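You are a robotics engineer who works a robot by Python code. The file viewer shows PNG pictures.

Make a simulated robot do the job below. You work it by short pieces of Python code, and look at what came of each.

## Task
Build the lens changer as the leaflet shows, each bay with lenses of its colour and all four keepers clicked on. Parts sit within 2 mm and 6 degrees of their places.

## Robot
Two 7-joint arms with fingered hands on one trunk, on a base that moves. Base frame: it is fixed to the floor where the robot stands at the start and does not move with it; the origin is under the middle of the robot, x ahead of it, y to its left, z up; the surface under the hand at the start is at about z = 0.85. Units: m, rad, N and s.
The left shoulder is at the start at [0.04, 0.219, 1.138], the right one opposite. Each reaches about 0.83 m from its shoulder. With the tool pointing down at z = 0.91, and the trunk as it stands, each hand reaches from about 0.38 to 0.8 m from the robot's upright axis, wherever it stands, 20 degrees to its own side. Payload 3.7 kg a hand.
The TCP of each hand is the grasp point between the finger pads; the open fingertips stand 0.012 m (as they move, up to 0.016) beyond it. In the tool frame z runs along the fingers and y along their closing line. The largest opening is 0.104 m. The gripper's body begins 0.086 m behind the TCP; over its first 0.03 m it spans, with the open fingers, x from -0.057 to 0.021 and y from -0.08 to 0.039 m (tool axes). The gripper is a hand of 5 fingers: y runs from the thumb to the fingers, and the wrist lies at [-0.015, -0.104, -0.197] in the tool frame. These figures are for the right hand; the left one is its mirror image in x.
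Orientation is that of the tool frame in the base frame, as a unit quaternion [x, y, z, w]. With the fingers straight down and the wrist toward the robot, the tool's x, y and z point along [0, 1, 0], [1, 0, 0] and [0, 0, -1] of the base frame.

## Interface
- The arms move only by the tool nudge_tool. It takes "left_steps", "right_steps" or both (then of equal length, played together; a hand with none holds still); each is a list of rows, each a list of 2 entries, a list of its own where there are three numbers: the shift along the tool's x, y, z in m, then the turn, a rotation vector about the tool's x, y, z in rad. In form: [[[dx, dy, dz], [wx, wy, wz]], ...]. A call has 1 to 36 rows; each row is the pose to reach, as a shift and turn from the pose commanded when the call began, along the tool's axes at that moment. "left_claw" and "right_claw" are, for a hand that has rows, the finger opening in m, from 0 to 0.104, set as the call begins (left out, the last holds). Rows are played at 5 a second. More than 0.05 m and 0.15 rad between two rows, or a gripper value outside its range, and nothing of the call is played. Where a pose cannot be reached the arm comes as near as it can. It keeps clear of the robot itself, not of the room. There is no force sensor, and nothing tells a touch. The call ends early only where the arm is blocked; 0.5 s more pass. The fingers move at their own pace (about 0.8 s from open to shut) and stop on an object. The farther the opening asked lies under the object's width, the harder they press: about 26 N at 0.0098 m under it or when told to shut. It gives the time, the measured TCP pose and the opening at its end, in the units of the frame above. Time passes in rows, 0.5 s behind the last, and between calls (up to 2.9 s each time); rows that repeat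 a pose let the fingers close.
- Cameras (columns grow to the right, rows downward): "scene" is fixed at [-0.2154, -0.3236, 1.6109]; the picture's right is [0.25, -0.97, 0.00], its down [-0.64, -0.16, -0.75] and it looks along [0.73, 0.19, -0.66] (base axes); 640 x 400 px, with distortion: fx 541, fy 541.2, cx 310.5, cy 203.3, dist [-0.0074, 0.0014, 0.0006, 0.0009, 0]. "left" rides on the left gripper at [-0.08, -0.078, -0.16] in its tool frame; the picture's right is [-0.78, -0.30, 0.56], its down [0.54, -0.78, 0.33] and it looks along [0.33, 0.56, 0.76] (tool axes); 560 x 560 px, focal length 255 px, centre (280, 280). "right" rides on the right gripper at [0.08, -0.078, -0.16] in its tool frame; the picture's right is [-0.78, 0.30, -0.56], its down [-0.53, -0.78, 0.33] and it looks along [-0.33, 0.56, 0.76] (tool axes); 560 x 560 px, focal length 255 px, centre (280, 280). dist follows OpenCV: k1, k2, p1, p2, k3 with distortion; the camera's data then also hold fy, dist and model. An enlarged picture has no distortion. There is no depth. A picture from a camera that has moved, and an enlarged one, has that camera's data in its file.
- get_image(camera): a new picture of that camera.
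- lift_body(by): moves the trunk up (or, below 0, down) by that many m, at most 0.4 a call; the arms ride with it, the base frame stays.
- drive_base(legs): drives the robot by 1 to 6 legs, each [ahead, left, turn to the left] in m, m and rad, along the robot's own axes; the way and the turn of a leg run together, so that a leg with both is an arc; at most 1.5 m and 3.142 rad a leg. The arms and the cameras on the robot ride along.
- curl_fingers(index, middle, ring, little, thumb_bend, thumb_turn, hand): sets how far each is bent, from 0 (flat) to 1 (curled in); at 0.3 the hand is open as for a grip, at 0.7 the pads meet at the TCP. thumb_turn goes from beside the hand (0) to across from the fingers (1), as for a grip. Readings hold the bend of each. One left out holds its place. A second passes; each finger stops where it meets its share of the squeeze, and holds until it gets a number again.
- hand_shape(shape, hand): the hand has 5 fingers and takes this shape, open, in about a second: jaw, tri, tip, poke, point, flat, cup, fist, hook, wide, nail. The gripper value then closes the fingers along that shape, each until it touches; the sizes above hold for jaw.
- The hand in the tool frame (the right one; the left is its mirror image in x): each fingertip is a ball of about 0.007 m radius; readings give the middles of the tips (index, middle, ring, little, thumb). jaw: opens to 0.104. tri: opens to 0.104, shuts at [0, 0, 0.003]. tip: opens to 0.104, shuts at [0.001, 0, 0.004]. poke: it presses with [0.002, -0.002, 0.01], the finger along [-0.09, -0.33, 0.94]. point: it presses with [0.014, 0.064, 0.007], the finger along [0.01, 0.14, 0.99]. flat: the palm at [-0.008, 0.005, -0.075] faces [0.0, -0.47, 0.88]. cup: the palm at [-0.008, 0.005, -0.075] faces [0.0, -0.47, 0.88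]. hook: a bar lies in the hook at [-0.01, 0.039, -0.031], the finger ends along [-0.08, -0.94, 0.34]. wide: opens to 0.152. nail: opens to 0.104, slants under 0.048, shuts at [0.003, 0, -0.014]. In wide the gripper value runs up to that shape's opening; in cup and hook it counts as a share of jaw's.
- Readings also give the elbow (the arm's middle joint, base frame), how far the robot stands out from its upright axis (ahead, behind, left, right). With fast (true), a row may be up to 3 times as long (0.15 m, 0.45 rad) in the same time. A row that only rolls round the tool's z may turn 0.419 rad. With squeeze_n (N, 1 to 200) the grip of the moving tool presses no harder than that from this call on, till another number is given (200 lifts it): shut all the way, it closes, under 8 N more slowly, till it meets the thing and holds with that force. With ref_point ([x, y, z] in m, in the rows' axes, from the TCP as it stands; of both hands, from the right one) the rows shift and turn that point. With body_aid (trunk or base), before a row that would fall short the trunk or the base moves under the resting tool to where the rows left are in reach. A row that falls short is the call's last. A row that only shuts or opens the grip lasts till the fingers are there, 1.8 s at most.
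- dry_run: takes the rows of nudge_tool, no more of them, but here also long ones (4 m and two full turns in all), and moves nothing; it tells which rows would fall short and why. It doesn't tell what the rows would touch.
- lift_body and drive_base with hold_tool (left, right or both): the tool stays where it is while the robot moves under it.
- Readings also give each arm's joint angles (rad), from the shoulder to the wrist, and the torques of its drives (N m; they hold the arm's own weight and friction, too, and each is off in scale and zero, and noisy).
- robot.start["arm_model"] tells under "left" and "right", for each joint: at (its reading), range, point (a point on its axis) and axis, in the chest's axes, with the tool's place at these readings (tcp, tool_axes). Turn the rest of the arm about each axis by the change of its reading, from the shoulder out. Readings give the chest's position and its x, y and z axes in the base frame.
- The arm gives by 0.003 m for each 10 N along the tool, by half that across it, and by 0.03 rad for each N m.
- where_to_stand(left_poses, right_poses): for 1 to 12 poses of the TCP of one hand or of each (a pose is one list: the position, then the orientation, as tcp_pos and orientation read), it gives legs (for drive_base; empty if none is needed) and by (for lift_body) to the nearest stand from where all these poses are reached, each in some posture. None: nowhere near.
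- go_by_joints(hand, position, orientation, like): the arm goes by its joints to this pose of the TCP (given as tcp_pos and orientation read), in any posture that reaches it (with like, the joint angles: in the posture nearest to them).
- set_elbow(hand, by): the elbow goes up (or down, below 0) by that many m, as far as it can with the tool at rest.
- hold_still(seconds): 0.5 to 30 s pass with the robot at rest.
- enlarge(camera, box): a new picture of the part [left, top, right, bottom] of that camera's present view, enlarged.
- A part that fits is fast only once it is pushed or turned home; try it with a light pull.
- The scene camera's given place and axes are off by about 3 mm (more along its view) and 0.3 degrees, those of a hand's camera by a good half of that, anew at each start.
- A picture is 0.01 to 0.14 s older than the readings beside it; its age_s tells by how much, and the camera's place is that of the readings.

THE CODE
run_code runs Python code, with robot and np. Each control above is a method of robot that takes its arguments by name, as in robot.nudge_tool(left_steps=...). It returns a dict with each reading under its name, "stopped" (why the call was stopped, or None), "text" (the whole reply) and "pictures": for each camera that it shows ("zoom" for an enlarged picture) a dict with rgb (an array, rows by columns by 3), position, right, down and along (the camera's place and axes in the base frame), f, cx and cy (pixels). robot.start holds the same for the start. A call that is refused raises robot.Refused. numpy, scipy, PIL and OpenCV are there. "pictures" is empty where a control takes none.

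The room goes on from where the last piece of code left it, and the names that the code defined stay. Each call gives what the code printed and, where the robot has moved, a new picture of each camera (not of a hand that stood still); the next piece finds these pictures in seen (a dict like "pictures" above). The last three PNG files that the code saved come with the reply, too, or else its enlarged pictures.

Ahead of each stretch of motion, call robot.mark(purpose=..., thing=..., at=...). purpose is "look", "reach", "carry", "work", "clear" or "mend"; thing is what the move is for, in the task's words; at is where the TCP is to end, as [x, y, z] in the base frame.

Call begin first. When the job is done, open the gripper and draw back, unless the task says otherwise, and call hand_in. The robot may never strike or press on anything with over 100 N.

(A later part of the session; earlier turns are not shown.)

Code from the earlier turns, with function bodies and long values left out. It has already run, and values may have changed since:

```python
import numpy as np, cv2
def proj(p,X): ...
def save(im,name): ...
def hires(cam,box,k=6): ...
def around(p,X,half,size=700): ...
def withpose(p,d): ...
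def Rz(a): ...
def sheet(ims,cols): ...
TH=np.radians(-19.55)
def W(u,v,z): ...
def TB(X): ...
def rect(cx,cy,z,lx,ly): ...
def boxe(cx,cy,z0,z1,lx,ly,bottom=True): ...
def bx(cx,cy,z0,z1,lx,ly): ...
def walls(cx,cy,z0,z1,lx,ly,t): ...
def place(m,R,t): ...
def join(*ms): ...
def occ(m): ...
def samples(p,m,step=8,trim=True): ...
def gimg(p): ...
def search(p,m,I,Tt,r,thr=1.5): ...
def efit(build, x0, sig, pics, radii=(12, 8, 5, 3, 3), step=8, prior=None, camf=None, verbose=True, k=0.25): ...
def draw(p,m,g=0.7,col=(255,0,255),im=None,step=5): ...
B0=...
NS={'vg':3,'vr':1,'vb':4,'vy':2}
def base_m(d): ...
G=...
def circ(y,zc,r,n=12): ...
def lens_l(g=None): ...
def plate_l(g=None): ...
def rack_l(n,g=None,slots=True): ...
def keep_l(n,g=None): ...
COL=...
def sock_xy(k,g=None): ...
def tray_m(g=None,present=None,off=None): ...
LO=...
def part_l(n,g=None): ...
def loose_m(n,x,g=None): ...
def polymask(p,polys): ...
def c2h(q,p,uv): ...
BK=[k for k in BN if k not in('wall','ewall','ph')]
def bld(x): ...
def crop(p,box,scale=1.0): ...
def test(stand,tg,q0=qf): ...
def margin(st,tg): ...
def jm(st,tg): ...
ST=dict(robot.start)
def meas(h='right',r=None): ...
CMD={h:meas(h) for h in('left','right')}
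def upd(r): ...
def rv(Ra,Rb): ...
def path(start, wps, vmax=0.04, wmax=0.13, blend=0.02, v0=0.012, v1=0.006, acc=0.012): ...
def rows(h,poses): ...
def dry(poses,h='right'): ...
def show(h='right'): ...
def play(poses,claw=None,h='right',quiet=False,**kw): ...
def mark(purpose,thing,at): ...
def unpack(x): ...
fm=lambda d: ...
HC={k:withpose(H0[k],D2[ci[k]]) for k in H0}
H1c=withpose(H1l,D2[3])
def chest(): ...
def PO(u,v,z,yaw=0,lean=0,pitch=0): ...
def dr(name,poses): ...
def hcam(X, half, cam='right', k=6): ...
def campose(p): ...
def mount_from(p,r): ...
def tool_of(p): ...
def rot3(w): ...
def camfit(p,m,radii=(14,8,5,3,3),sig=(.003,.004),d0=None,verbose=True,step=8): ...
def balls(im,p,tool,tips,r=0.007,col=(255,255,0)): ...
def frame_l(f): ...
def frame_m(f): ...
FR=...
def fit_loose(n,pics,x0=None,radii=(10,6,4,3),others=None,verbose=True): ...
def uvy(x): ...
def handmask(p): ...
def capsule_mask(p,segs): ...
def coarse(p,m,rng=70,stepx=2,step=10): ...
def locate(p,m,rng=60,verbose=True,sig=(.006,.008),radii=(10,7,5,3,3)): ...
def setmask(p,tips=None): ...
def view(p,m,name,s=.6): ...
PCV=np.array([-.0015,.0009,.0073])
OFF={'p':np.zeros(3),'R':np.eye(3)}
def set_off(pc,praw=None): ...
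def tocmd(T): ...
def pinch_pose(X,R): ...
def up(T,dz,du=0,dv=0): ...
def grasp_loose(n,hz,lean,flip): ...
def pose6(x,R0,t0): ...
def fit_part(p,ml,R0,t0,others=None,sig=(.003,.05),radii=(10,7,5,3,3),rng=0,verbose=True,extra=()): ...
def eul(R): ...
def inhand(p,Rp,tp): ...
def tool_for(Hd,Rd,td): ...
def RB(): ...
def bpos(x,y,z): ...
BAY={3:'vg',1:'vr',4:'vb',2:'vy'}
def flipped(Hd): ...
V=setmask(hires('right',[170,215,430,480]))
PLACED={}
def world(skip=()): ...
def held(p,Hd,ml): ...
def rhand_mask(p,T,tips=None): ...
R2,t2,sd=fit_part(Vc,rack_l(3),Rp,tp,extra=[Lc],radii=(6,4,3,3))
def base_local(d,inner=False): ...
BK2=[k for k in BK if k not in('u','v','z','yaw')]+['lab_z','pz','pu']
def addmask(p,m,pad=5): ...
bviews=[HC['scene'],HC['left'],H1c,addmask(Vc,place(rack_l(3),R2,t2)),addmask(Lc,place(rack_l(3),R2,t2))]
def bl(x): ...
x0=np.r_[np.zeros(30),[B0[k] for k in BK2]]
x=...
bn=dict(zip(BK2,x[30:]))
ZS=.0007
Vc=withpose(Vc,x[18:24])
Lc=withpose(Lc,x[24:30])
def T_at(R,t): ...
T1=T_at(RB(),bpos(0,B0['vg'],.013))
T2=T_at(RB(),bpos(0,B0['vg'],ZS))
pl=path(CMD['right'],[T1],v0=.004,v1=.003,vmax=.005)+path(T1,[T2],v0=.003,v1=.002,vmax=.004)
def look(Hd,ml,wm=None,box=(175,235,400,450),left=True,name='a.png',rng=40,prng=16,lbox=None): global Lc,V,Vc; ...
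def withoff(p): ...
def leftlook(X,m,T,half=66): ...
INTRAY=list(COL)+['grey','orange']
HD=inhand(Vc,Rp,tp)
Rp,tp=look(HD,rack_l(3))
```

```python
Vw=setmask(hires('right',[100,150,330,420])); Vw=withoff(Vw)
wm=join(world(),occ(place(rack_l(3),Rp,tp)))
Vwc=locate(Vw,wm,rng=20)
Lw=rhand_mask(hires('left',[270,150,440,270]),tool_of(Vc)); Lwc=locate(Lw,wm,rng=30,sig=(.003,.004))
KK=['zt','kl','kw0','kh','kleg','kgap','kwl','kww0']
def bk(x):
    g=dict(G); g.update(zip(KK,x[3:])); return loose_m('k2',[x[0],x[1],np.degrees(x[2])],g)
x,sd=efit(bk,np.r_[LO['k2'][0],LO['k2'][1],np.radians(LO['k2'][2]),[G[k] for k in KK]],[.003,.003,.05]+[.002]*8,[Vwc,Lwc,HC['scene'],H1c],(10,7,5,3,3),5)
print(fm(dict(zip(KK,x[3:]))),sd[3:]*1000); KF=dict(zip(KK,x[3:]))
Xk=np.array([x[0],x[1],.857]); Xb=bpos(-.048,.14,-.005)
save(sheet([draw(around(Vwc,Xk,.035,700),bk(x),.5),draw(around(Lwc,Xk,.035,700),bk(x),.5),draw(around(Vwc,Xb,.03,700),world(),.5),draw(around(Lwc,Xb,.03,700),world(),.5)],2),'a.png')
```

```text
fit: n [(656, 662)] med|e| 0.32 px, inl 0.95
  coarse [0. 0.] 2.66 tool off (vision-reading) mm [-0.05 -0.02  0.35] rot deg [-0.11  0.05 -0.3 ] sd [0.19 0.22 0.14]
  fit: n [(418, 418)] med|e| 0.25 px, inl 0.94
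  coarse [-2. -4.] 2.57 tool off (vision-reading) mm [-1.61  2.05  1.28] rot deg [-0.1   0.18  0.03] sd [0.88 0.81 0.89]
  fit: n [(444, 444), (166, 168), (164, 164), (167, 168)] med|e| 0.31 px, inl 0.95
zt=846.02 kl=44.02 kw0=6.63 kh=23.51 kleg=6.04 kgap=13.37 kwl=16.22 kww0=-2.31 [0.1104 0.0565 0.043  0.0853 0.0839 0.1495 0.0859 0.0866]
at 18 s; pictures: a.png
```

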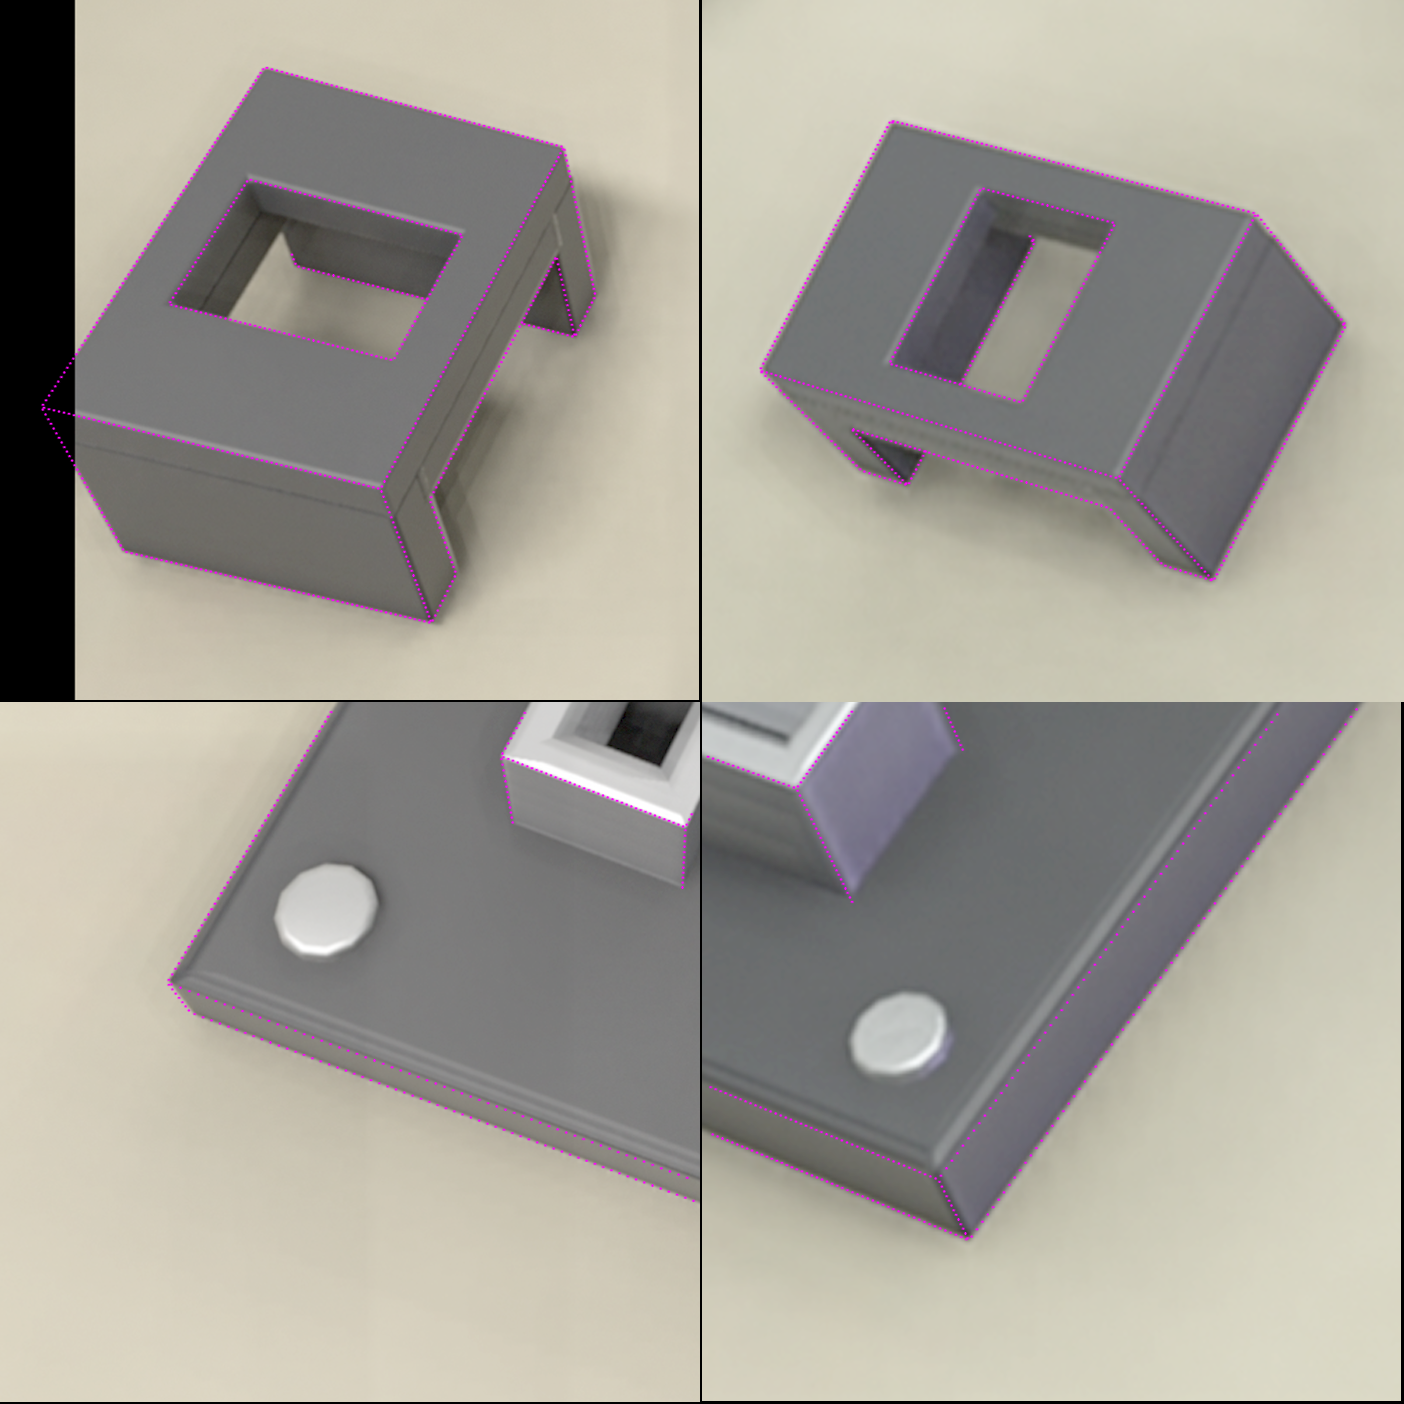

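```python
ZS=.0021; G.update({k:KF[k] for k in KK if k!='zt'})
PLACED['r3']=(rack_l(3),Rz(TH+np.radians(-0.11)),np.r_[tp[:2],B0['z']+ZS])
OFFB=dict(OFF)
def loose_world(skip=()): return join(frame_m(FR),tray_m(present=INTRAY),*[loose_m(n,LO[n]) for n in LO if n not in PLACED and n not in skip])
c0=CMD['right']; OFF['p']=W(.003,.0005,.0005); OFF['R']=np.eye(3)
Tg=tocmd(grasp_loose('r1',.0165,0,-180)); Th=up(Tg,.028)
mark('reach','1-slot rack for the red bay',Tg[0])
pl=path(c0,[up(c0,.07),up(Tg,.085,-.02),Th],blend=0.035,v0=.006)
r=play(pl)
def look_loose(n,box=(175,235,400,470),name='a.png',rng=60):
    global V,Vc
    V=setmask(hires('right',box)); V0=withoff(V)
    m=join(loose_world(),world())
    Vc=locate(V0,m,rng=rng); set_off(Vc,V)
    new=fit_loose(n,[Vc],others=loose_world([n]),radii=(8,5,3,3)); print('  ',n,'was',uvy(LO[n]),'now',uvy(new)); LO[n]=new
    t,R=tool_of(Vc); print('  pinch',(TB(t+R@PCV)*1000).round(1))
    view(Vc,join(loose_world(),world()),name,.6)
look_loose('r1')
```

```text
t 22.5 right uvz [ 641.6656 -169.6608  898.8   ] err [-0.1815 -1.1086  1.4188] rot err deg [ 0.02 -0.11 -0.36] gap 0.0565 q [ 1.74  0.6  -2.06  1.15 -1.69  1.77 -0.7 ]
  fit: n [(485, 499)] med|e| 0.36 px, inl 0.79
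  coarse [10. 16.] 1.81 tool off (vision-reading) mm [ 2.02 -1.53 -0.91] rot deg [ 0.    0.21 -0.22] sd [0.32 0.36 0.22]
  OFF mm [ 5.02 -1.03 -0.41] deg [ 0.02  0.07 -0.35]
  fit: n [(279, 279)] med|e| 0.34 px, inl 0.78
   r1 was [ 643.3 -168.9   88.2] now [ 643.3 -168.8   88.1]
  pinch [ 645.3 -170.4  889.7]
at 23 s; pictures: scene, right, a.png
```

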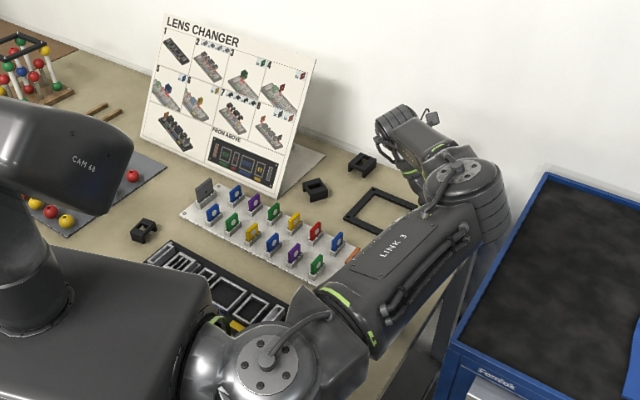

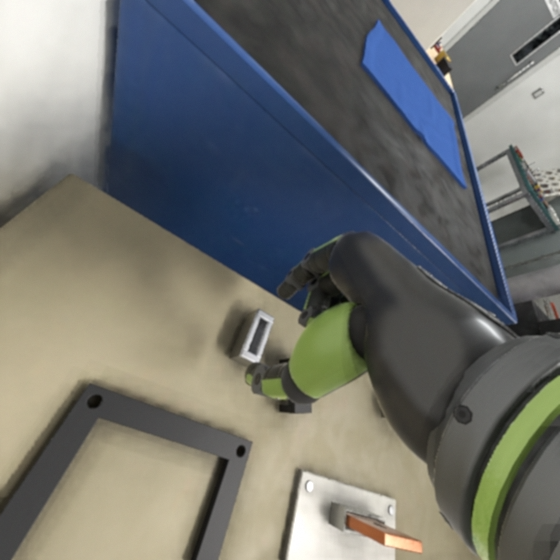

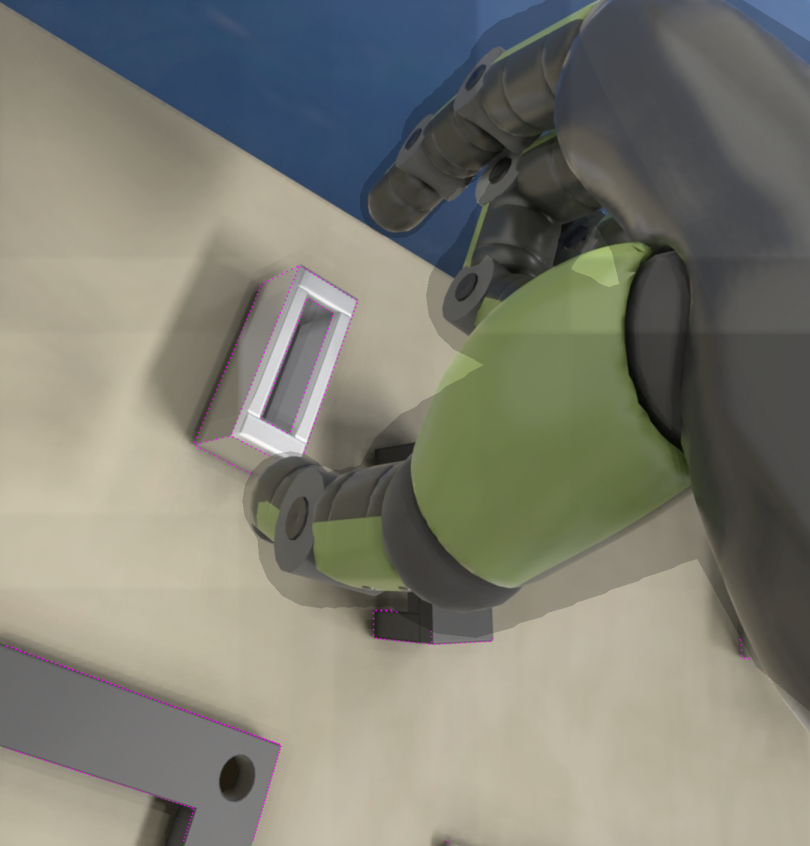

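```python
def slow(a,b,v=.008): return path(a,[b],v0=.005,v1=.003,vmax=v)
def nominal_inhand(Tv,Rp,tp): return flipped((Tv[1].T@Rp,Tv[1].T@(tp-Tv[0])))
def grip(w,sq=15):
    r=play([CMD['right']],claw=0.0,squeeze_n=sq,quiet=True); g=ST['right_finger_gap']; print('gap',g,ST['right_fingertips'][0],ST['right_fingertips'][4])
    assert w-.009<g<w+.002,'unexpected gap'
Tv=grasp_loose('r1',.0155,0,-180); Tg=tocmd(Tv)
play(slow(CMD['right'],Tg,.01)); grip(.044)
x=LO['r1']; HD=nominal_inhand(Tv,Rz(np.radians(x[2])),np.array([x[0],x[1],G['zt']]))
OFF.update(OFFB); c0=CMD['right']
Th=T_at(RB(),bpos(0,B0['vr'],.016))
mark('carry','1-slot rack into the red bay',T_at(RB(),bpos(0,B0['vr'],ZS))[0])
play(path(c0,[up(c0,.08,-.01),up(Th,.055,.01),Th],blend=0.035,v0=.006,v1=.004))
Rp,tp=look(HD,rack_l(1),prng=30); print('bay',TB(bpos(0,B0['vr'],0))*1000)
```

```text
t 23.6 right uvz [ 640.084  -166.4022  871.1   ] err [0.2603 0.5064 1.8095] rot err deg [-0.06 -0.18  0.13] gap 0.0565 q [ 1.7   0.59 -2.07  1.14 -1.7   1.73 -0.68]
gap 0.0378 [0.0005, 0.0246, 0.0032] [0.0005, -0.0278, 0.0033]
t 29.1 right uvz [317.7623 143.6118 899.4   ] err [-0.9126  1.5035  1.3663] rot err deg [ 0.13 -0.09 -0.12] gap 0.0375 q [ 1.86 -0.   -1.93  2.11 -1.92  1.61 -0.66]
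  fit: n [(1388, 1413)] med|e| 0.37 px, inl 0.94
  coarse [8. 4.] 2.43 tool off (vision-reading) mm [-0.03  1.44 -0.05] rot deg [-0.01 -0.13 -0.2 ] sd [0.13 0.1  0.1 ]
  OFF mm [ 0.55  3.77 -1.25] deg [-0.03 -0.3  -0.33]
  fit: n [(246, 248)] med|e| 0.14 px, inl 0.82
  part (right cam) [318.95 144.29 876.21] [-0.31  0.27 -0.71]
  fit: n [(243, 247), (94, 94)] med|e| 0.53 px, inl 0.89
  part (both)      [319.41 143.93 875.27] [-0.18 -0.17 -0.51] sd [0.13 0.14 0.23 3.15 6.19 2.8 ]
bay [320.1564 142.9304 858.036 ]
at 29 s; pictures: scene, right, a.png
```

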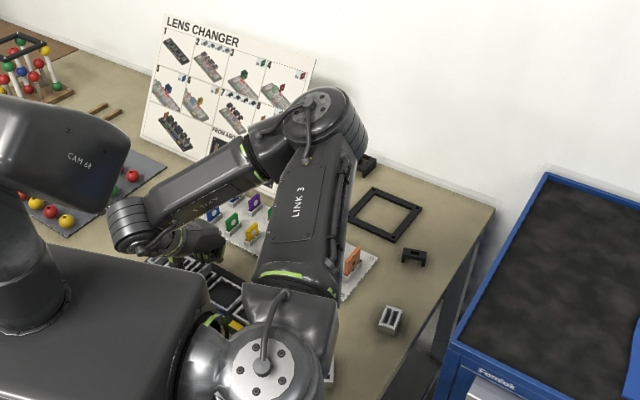

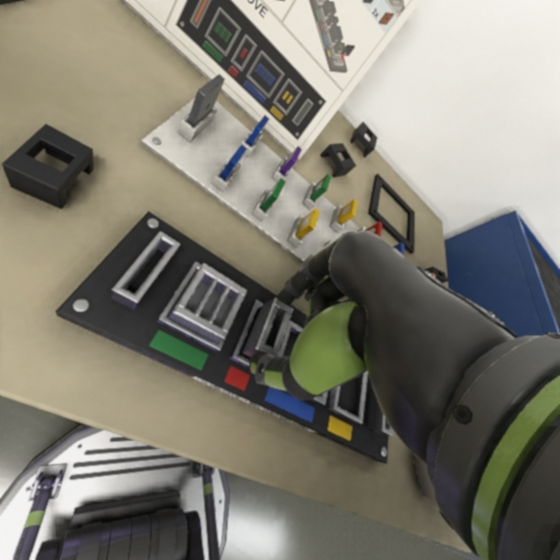

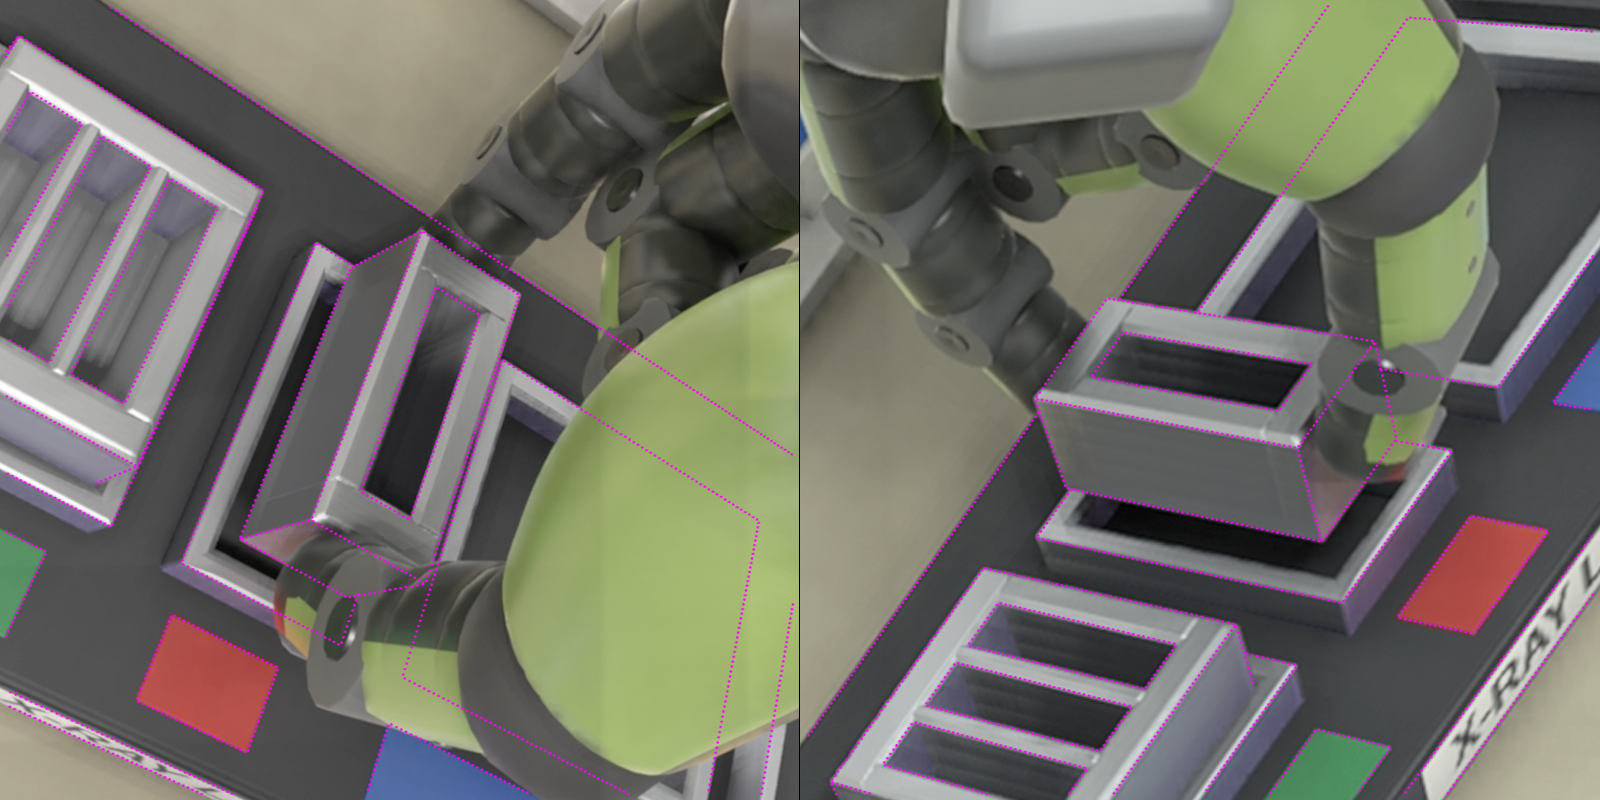

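```python
RK=['rl','rw0','rh','slotl','slotw']
wm=world()
def br(x):
    g=dict(G); g.update(zip(RK,x[6:])); return join(place(rack_l(1,g),*pose6(x,Rp,tp)),occ(wm))
x,sd=efit(br,np.r_[np.zeros(6),[G[k] for k in RK]],[.003]*3+[.03]*3+[.001]*5,[Vc,Lc],(5,4,3,3),4)
Rq,tq=pose6(x,Rp,tp); print(TB(tq)*1000,eul(Rq),fm(dict(zip(RK,x[6:]))),sd*1000,'top',(tq[2]+x[8])*1000)
X=tq+[0,0,.008]
save(sheet([draw(around(Vc,X,.032,800),br(x),.6),draw(around(Lc,X,.032,800),br(x),.6)],2),'a.png')
```

```text
fit: n [(372, 378), (149, 149)] med|e| 0.09 px, inl 1.00
[319.6754 143.5387 874.5224] [-0.43  0.28 -0.73] rl=44.45 rw0=7.15 rh=20.29 slotl=30.96 slotw=7.65 [0.0865 0.1408 0.249  5.7459 5.1868 3.08   0.1876 0.0676 0.2273 0.2471 0.0532] top 894.8135109314918
at 29 s; pictures: a.png
```

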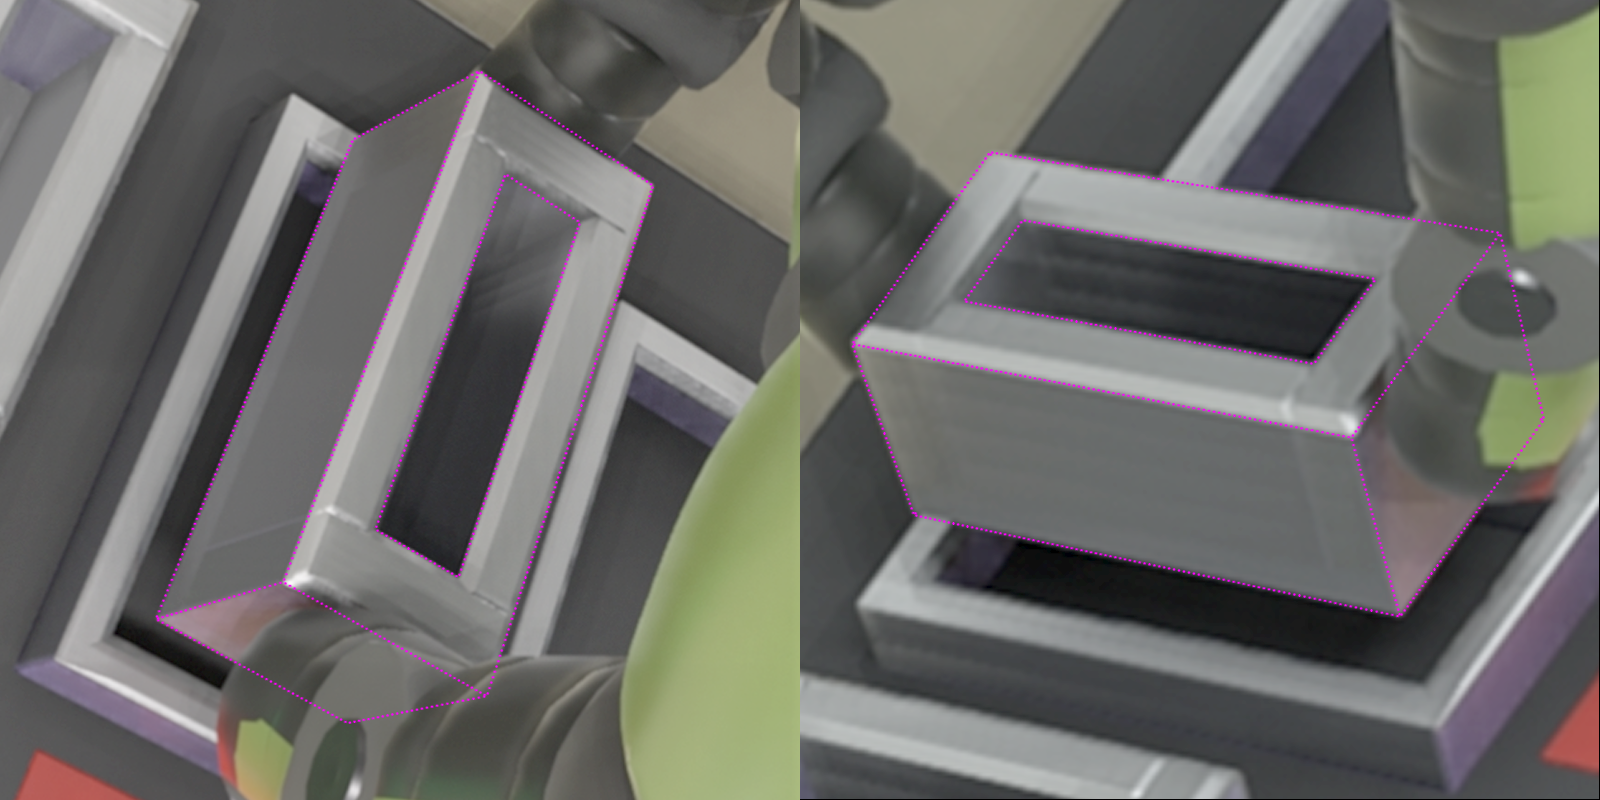

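```python
G.update(zip(RK,x[6:])); 
R3,t3,sd=fit_part(Vc,rack_l(3),PLACED['r3'][1],PLACED['r3'][2],others=base_m(B0),extra=[Lc],radii=(6,4,3,3)); print('r3',TB(t3)*1000,eul(R3))
PLACED['r3']=(rack_l(3),R3,t3)
HD=inhand(Vc,Rq,tq)
ZS=t3[2]-B0['z']
T1=T_at(RB(),bpos(0,B0['vr'],.012)); T2=T_at(RB(),bpos(0,B0['vr'],ZS-.002))
play(path(CMD['right'],[T1],v0=.003,v1=.002,vmax=.004)+path(T1,[T2],v0=.003,v1=.002,vmax=.004))
Rp,tp=look(HD,rack_l(1))
```

```text
fit: n [(482, 524), (182, 182)] med|e| 0.38 px, inl 0.92
r3 [319.9697 191.854  859.447 ] [ 0.18  1.22 -0.39]
t 30.6 right uvz [319.5474 141.2744 883.9   ] err [ 0.5282 -0.0533  2.9275] rot err deg [-0.06 -0.25 -0.04] gap 0.0375 q [ 1.83 -0.01 -1.97  2.11 -1.97  1.6  -0.64]
  fit: n [(1358, 1393)] med|e| 0.34 px, inl 0.93
  coarse [-8. -2.] 2.25 tool off (vision-reading) mm [-0.15 -0.51  1.46] rot deg [-0.03 -0.03 -0.25] sd [0.11 0.09 0.1 ]
  OFF mm [0.4  3.25 0.2 ] deg [-0.26 -0.38 -0.16]
  fit: n [(184, 184)] med|e| 0.12 px, inl 0.97
  part (right cam) [320.13 142.71 859.82] [ 0.21 -0.71  0.31]
  fit: n [(184, 184), (67, 67)] med|e| 0.11 px, inl 0.97
  part (both)      [320.1  142.69 859.77] [ 0.19 -0.61  0.27] sd [0.25 0.32 0.31 7.18 8.09 4.66]
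at 31 s; pictures: scene, right, a.png
```

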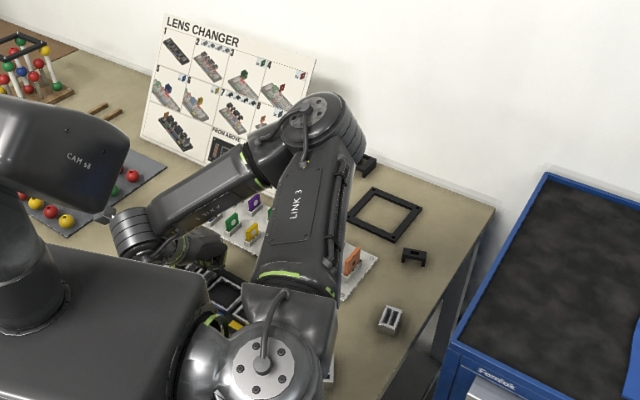

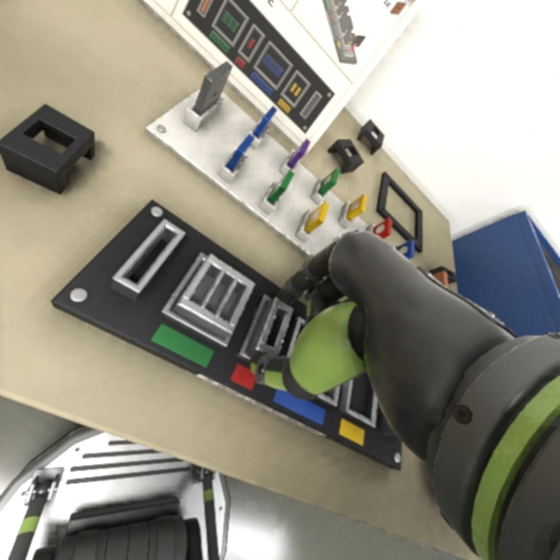

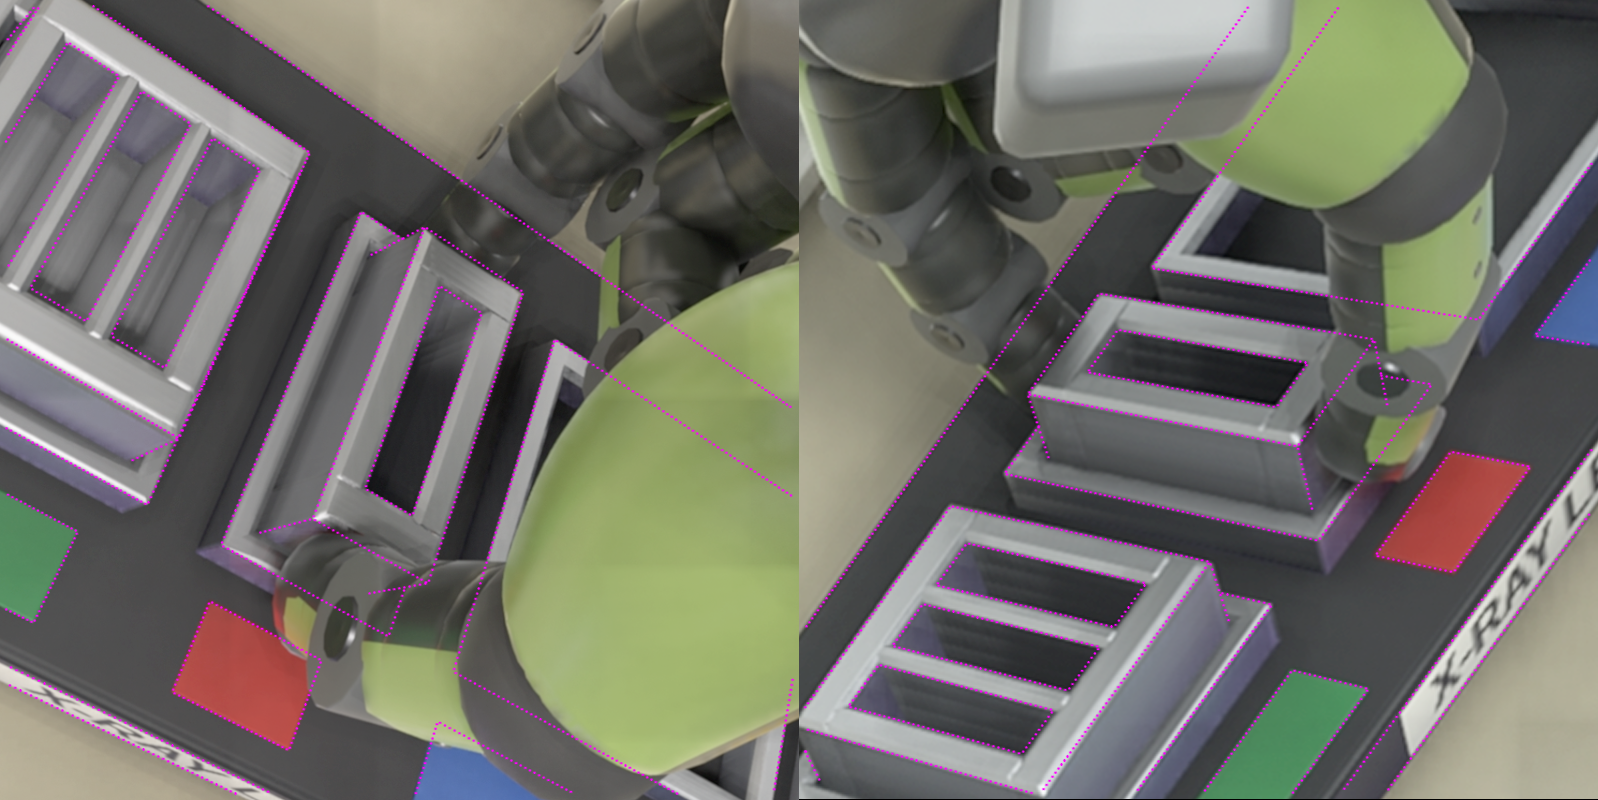

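```python
def fit_flat(p,ml,R0,t0,others=None,extra=(),radii=(6,4,3,3),zsig=0.0005,verbose=False):
    yaw=np.arctan2(R0[1,0],R0[0,0])
    f=lambda x:join(place(ml,Rz(x[3]),x[:3]),*([occ(others)] if others else []))
    x,sd=efit(f,np.r_[t0,yaw],[.002,.002,zsig,.03],[p]+list(extra),radii,6,verbose=verbose); return Rz(x[3]),x[:3]
ZS=.00175
R3,t3=fit_flat(Vc,rack_l(3),RB(),np.r_[W(.3201,.19195,0)[:2],B0['z']+ZS],base_m(B0),[Lc],verbose=True); print('r3',TB(t3)*1000,eul(R3)); PLACED['r3']=(rack_l(3),R3,t3)
PLACED['r1']=(rack_l(1),Rz(TH+np.radians(eul(Rp)[2])),tp)
OFFB=dict(p=W(.0005,.0034,-.001),R=OFF['R'])
TG4={'r4':PO(.292,-.13,.868,-59),'r4u':PO(.292,-.13,.93,-59),'r2':PO(.436,-.177,.868,11),'k1':PO(.59,-.147,.87,-71),'k2':PO(.356,.331,.87,10),'grey':PO(.4955,.293,.94),'lensFL':PO(.531,.239,.93),'yellow':PO(.319,.022,.895),'yel_up':PO(.319,.022,.94),'e1':PO(.319,-.016,.95),'e0':PO(.319,.243,.91)}
qc=np.array(ST['right_joint angles'])
def jm(st,tg,q0):
    out={}
    for n,(q,e,P) in test(st,tg,q0).items():
        out[n]=-e*10 if e>5e-4 else min(q[1]+0.401,2.513-q[3],3-abs(q[6]),2.0-abs(q[5]),2.86-abs(q[4]),(q[3]-0.4)/2)
    return out
res_=[]
for u in(-.06,-.08,-.10,-.12):
  for v in(-.03,0,.03,.06):
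    for hd in(-5,0,5):
        m_=jm((u,v,hd,0),TG4,qc); res_.append((round(min(m_.values()),2),(u,v,hd),np.round(list(m_.values()),2)))
res_.sort(key=lambda r:-r[0]); print(list(TG4))
for r in res_[:8]: print(r)
```

```text
fit: n [(549, 570), (183, 183)] med|e| 0.41 px, inl 0.92
r3 [319.9239 191.8244 859.5166] [ 0.    0.   -0.13]
['r4', 'r4u', 'r2', 'k1', 'k2', 'grey', 'lensFL', 'yellow', 'yel_up', 'e1', 'e0']
(np.float64(0.11), (-0.12, 0.06, -5), array([0.19, 0.15, 0.57, 0.18, 0.21, 0.11, 0.17, 0.22, 0.21, 0.14, 0.4 ]))
(np.float64(0.09), (-0.12, 0.03, 0), array([0.16, 0.13, 0.49, 0.24, 0.22, 0.09, 0.17, 0.21, 0.2 , 0.12, 0.41]))
(np.float64(0.08), (-0.1, 0.06, -5), array([0.12, 0.09, 0.49, 0.27, 0.2 , 0.19, 0.24, 0.16, 0.14, 0.08, 0.37]))
(np.float64(0.07), (-0.08, 0.03, -5), array([0.1 , 0.07, 0.4 , 0.33, 0.1 , 0.11, 0.22, 0.17, 0.15, 0.07, 0.27]))
(np.float64(0.07), (-0.12, 0.06, 0), array([0.12, 0.08, 0.51, 0.27, 0.32, 0.21, 0.26, 0.15, 0.13, 0.07, 0.49]))
(np.float64(0.06), (-0.08, -0.03, 5), array([0.09, 0.06, 0.26, 0.34, 0.11, 0.06, 0.19, 0.19, 0.18, 0.07, 0.29]))
(np.float64(0.06), (-0.08, 0, 0), array([0.09, 0.06, 0.33, 0.37, 0.1 , 0.11, 0.21, 0.17, 0.16, 0.07, 0.28]))
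(np.float64(0.06), (-0.1, 0.03, 0), array([0.1 , 0.06, 0.41, 0.32, 0.21, 0.17, 0.24, 0.15, 0.14, 0.06, 0.38]))
at 31 s; pictures: none, as the robot has not moved
```

```python
def release(w,thing):
    mark('clear',thing,CMD['right'][0]); play([CMD['right']],claw=w,quiet=True)
def drive_to(u,v,hd):
    x0,y0,h0=ST['robot x, y, heading']; d=Rz(h0).T@(W(u,v,0)-[x0,y0,0]); dh=np.radians(hd)-h0
    if abs(dh)>1e-3: d=Rz(-dh/2)@d*(dh/2)/np.sin(dh/2)
    r=upd(robot.drive_base(legs=[[float(d[0]),float(d[1]),float(dh)]]))
    x1,y1,h1=ST['robot x, y, heading']; Rr=Rz(h1-h0)
    for h in CMD: CMD[h]=(Rr@(CMD[h][0]-[x0,y0,0])+[x1,y1,0],Rr@CMD[h][1])
    print('base',TB([x1,y1,0])[:2],np.degrees(h1)); show(); return r
release(0.056,'1-slot rack in the red bay')
WORK=(-.115,.04,0)
OFF.update(p=W(.001,.002,-.001),R=np.eye(3)); c0=CMD['right']
Tg=tocmd(grasp_loose('r4',.0155,0,-180)); Th=up(Tg,.05)
x0,y0,h0=ST['robot x, y, heading']; dB=W(WORK[0],WORK[1],0)-[x0,y0,0]
mark('reach','4-slot rack for the blue bay',Tg[0])
pl=path(c0,[up(c0,.075),(Th[0]-dB+[0,0,.025],Th[1]),(Th[0]-dB,Th[1])],blend=.035,v0=.006)
dry(pl); play(pl)
r=drive_to(*WORK); print(r['text'][:200])
look_loose('r4',box=(150,235,400,500),rng=90)
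```

```text
13 rows; every row is in reach
right fingertips at the last pose, as now bent (base frame): [[0.331, -0.331, 0.916], [0.315, -0.295, 0.968], [0.299, -0.296, 0.977], [0.288, -0.296, 0.984], [0.317, -0.261, 0.917]]
t 35.5 right uvz [ 405.6909 -170.0472  920.9   ] err [0.0145 1.0407 1.0188] rot err deg [-0.05 -0.15 -0.04] gap 0.0566 q [ 2.07  0.92 -2.22  2.43 -1.78  1.8  -0.35]
base [-0.1155  0.0406] -0.057295779513082325
t 37.4 right uvz [ 292.839  -127.7736  921.1   ] err [1.0028 1.2569 1.2188] rot err deg [-0.1  -0.05  0.02] gap 0.0566 q [ 2.07  0.92 -2.22  2.43 -1.78  1.8  -0.35]
t: 37.4
left_tcp_pos: [0.206, 0.4488, 1.109]
left_orientation: [0.924, 0.383, -0.001, 0.003]
left_finger_gap: 0.104
left_shape: jaw
left_bend: [0.3, 0.3, 0.3, 0.3, 0.3, 0.97]
left_fingertips: [[-0.006
  fit: n [(366, 464)] med|e| 0.34 px, inl 0.94
  coarse [4. 6.] 2.24 tool off (vision-reading) mm [1.17 0.5  1.12] rot deg [ 0.21 -0.07 -0.35] sd [0.59 0.83 0.42]
  OFF mm [2.17 2.5  0.12] deg [ 0.1  -0.02 -0.27]
  fit: n [(451, 554)] med|e| 0.34 px, inl 0.96
   r4 was [ 292.4 -129.6  121. ] now [ 292.4 -129.6  121. ]
  pinch [ 293.2 -128.1  912.7]
at 37 s; pictures: scene, right, left, a.png
```

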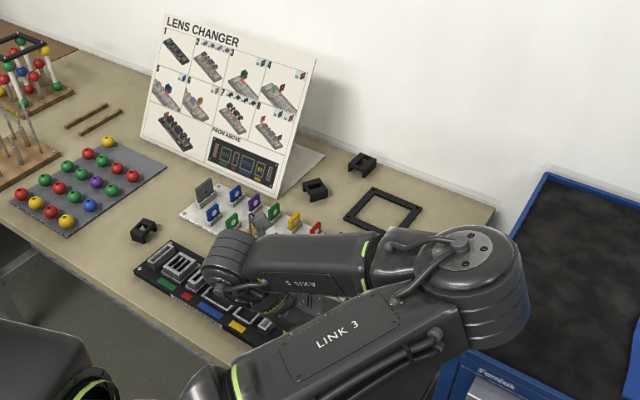

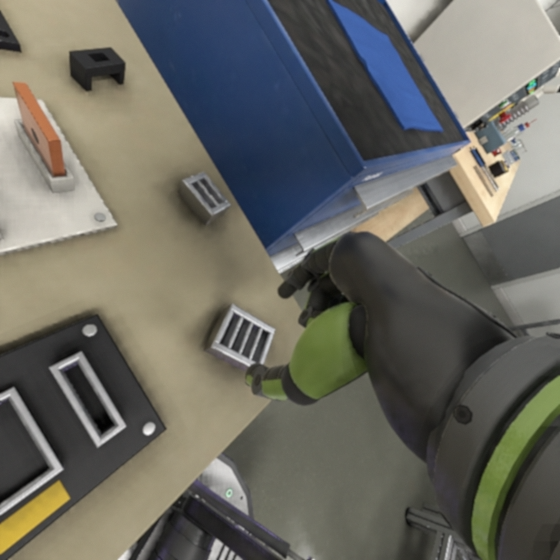

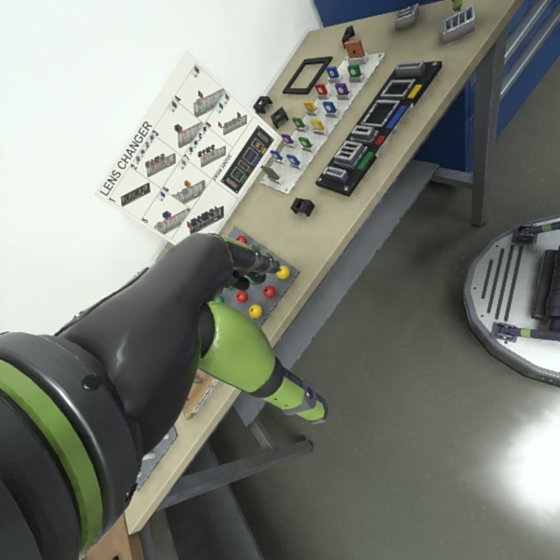

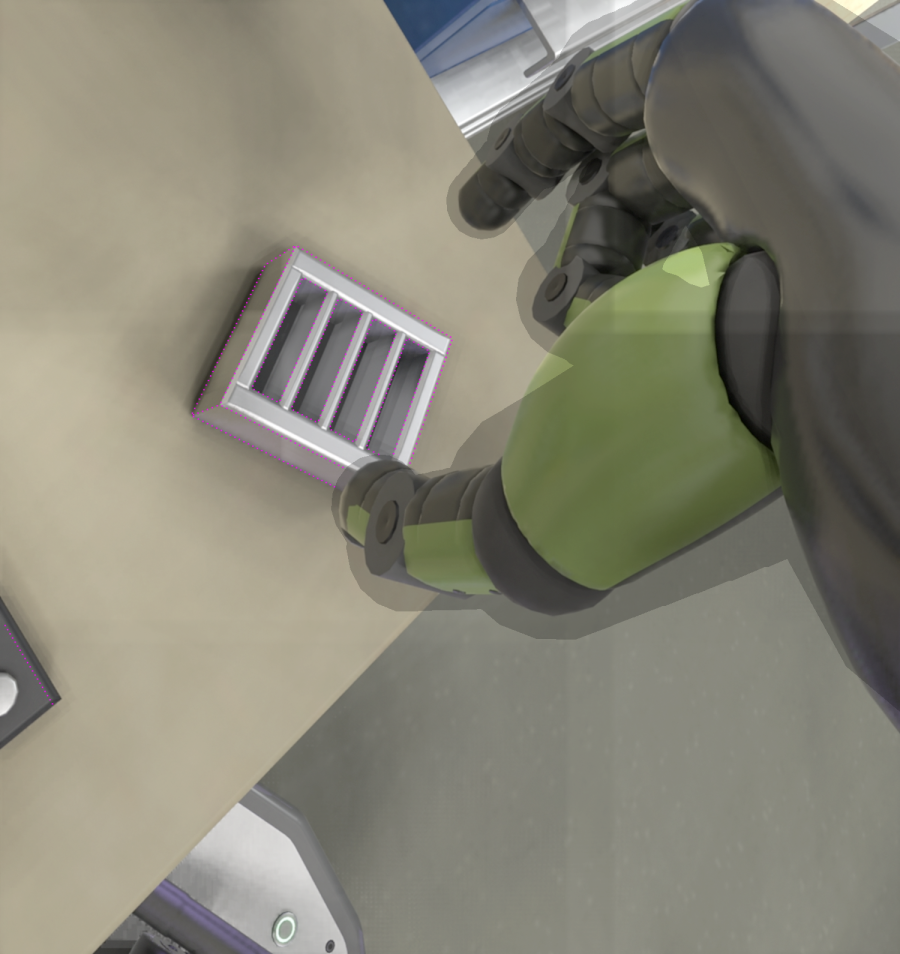

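```python
def pick_loose(n,hz,lean,flip,sq=15):
    global HD
    Tv=grasp_loose(n,hz,lean,flip); Tg=tocmd(Tv)
    play(path(CMD['right'],[up(Tg,.012),Tg] if CMD['right'][0][2]-Tg[0][2]>.02 else [Tg],blend=.008,v0=.006,v1=.003,vmax=.016)); grip(.044,sq)
    x=LO[n]; HD=nominal_inhand(Tv,Rz(np.radians(x[2])),np.array([x[0],x[1],G['zt']]))
pick_loose('r4',.0155,0,-180)
OFF.update(OFFB); c0=CMD['right']
Th=T_at(RB(),bpos(0,B0['vb'],.016))
mark('carry','4-slot rack into the blue bay',T_at(RB(),bpos(0,B0['vb'],ZS))[0])
play(path(c0,[up(c0,.06),up(Th,.032),Th],blend=0.025,v0=.006,v1=.004))
Rp,tp=look(HD,rack_l(4),prng=24,rng=60); print('bay',TB(bpos(0,B0['vb'],0))*1000)
```

```text
t 38.6 right uvz [ 291.6509 -130.1057  870.    ] err [0.6001 0.4306 1.2397] rot err deg [ 0.   -0.07 -0.33] gap 0.0566 q [ 1.92  0.89 -2.28  2.4  -1.93  1.74 -0.27]
gap 0.0386 [0.0006, 0.0244, 0.0041] [-0.0002, -0.0293, 0.0043]
t 43.7 right uvz [320.0316  85.5223 897.    ] err [ 1.3504 -0.6133 -0.836 ] rot err deg [ 0.01 -0.01 -0.06] gap 0.0381 q [ 1.92  0.47 -2.09  2.2  -2.11  1.42 -0.97]
  fit: n [(1139, 1183)] med|e| 0.50 px, inl 0.89
  coarse [-2.  2.] 2.2 tool off (vision-reading) mm [ 0.6  -0.4  -1.12] rot deg [-0.2  -0.22 -0.34] sd [0.15 0.17 0.15]
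  OFF mm [ 1.1   3.   -2.12] deg [-0.29 -0.18 -0.33]
  fit: n [(474, 482)] med|e| 0.20 px, inl 0.97
  part (right cam) [319.39  86.66 874.04] [ 0.12  0.02 -0.27]
  fit: n [(473, 482), (151, 151)] med|e| 0.32 px, inl 0.98
  part (both)      [319.27  86.78 874.29] [ 0.17  0.09 -0.29] sd [0.06 0.07 0.09 1.67 2.28 1.32]
bay [320.0791  88.0344 858.036 ]
at 44 s; pictures: scene, right, a.png
```

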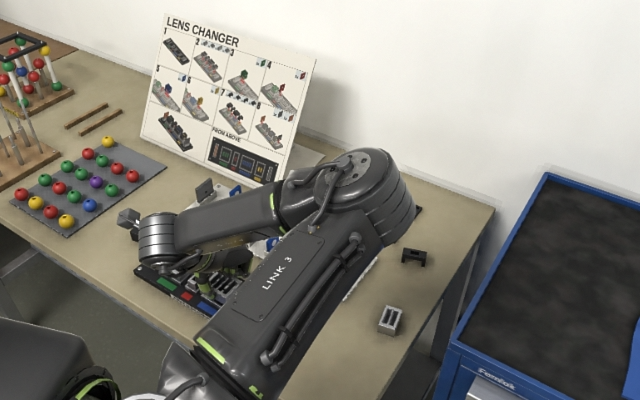

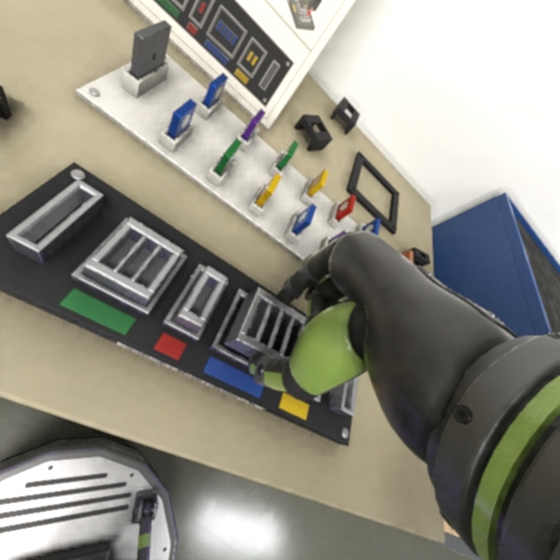

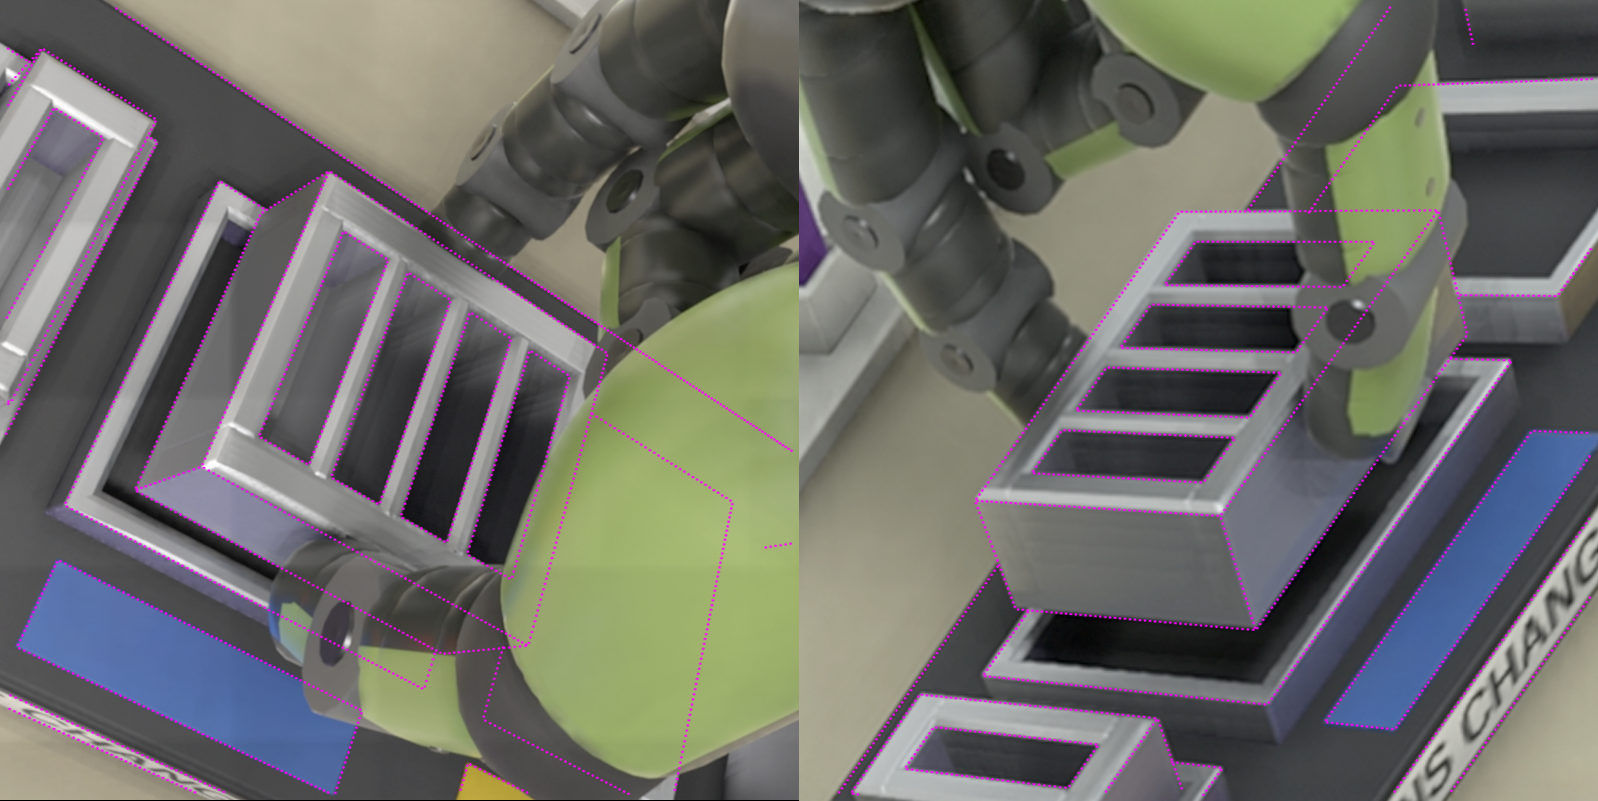

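```python
def refit_racks(keys,heldm=None):
    global Vc
    oc=[occ(place(*PLACED[k])) for k in PLACED]+([occ(heldm)] if heldm is not None else [])
    Vc,d,sd=camfit(Vc,join(base_m(B0),*oc),(5,4,3,3),verbose=False)
    for k in keys:
        ml,R,t=PLACED[k]; oth=join(world([k]),*([heldm] if heldm is not None else []))
        R,t=fit_flat(Vc,ml,R,np.r_[t[:2],B0['z']+ZS],oth,[Lc],(8,6,4,3,3),verbose=True); PLACED[k]=(ml,R,t); print('  ',k,(TB(t)*1000).round(2),eul(R)[2])
    Vc,d,sd=camfit(Vc,join(world(),*oc),(4,3,3)); set_off(Vc,V)
refit_racks(['r3','r1'],place(rack_l(4),Rp,tp))
Rp,tp,sd=fit_part(Vc,rack_l(4),Rp,tp,others=world(),extra=[Lc],radii=(6,4,3,3)); print(TB(tp)*1000,eul(Rp))
def insert_rack(n):
    global HD
    HD=inhand(Vc,Rp,tp)
    T1=T_at(RB(),bpos(0,B0[BAY[n]],.012)); T2=T_at(RB(),bpos(0,B0[BAY[n]],ZS-.0015))
    play(path(CMD['right'],[T1],v0=.003,v1=.002,vmax=.004)+path(T1,[T2],v0=.003,v1=.002,vmax=.004))
insert_rack(4)
Rp,tp=look(HD,rack_l(4))
```

```text
fit: n [(35, 35), (148, 148)] med|e| 0.20 px, inl 0.95
   r3 [319.94 191.99 859.78] -0.3
  fit: n [(268, 311), (81, 81)] med|e| 0.38 px, inl 0.86
   r1 [319.86 142.54 859.68] -0.11
  fit: n [(1108, 1154)] med|e| 0.40 px, inl 0.94
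  OFF mm [ 1.13  2.96 -2.07] deg [-0.22 -0.11 -0.32]
  fit: n [(474, 482), (151, 151)] med|e| 0.28 px, inl 0.98
[319.3059  86.7464 874.2826] [ 0.23  0.15 -0.28]
t 45.2 right uvz [318.7573  87.6167 882.1   ] err [-0.631   0.1067  0.2688] rot err deg [-0.31 -0.03  0.15] gap 0.0381 q [ 1.88  0.45 -2.12  2.19 -2.15  1.41 -0.96]
  fit: n [(1274, 1304)] med|e| 0.42 px, inl 0.93
  coarse [-4. -2.] 2.25 tool off (vision-reading) mm [-0.31 -0.26  1.09] rot deg [-0.15 -0.03 -0.27] sd [0.12 0.11 0.1 ]
  OFF mm [ 0.82  2.7  -0.98] deg [-0.43 -0.1   0.02]
  fit: n [(389, 399)] med|e| 0.23 px, inl 0.96
  part (right cam) [319.95  87.53 859.29] [-0.11 -0.07 -0.07]
  fit: n [(390, 400), (119, 119)] med|e| 0.28 px, inl 0.97
  part (both)      [319.74  87.76 859.6 ] [ 0.09  0.11 -0.11] sd [0.09 0.12 0.12 2.42 2.96 1.64]
at 45 s; pictures: scene, right, a.png
```

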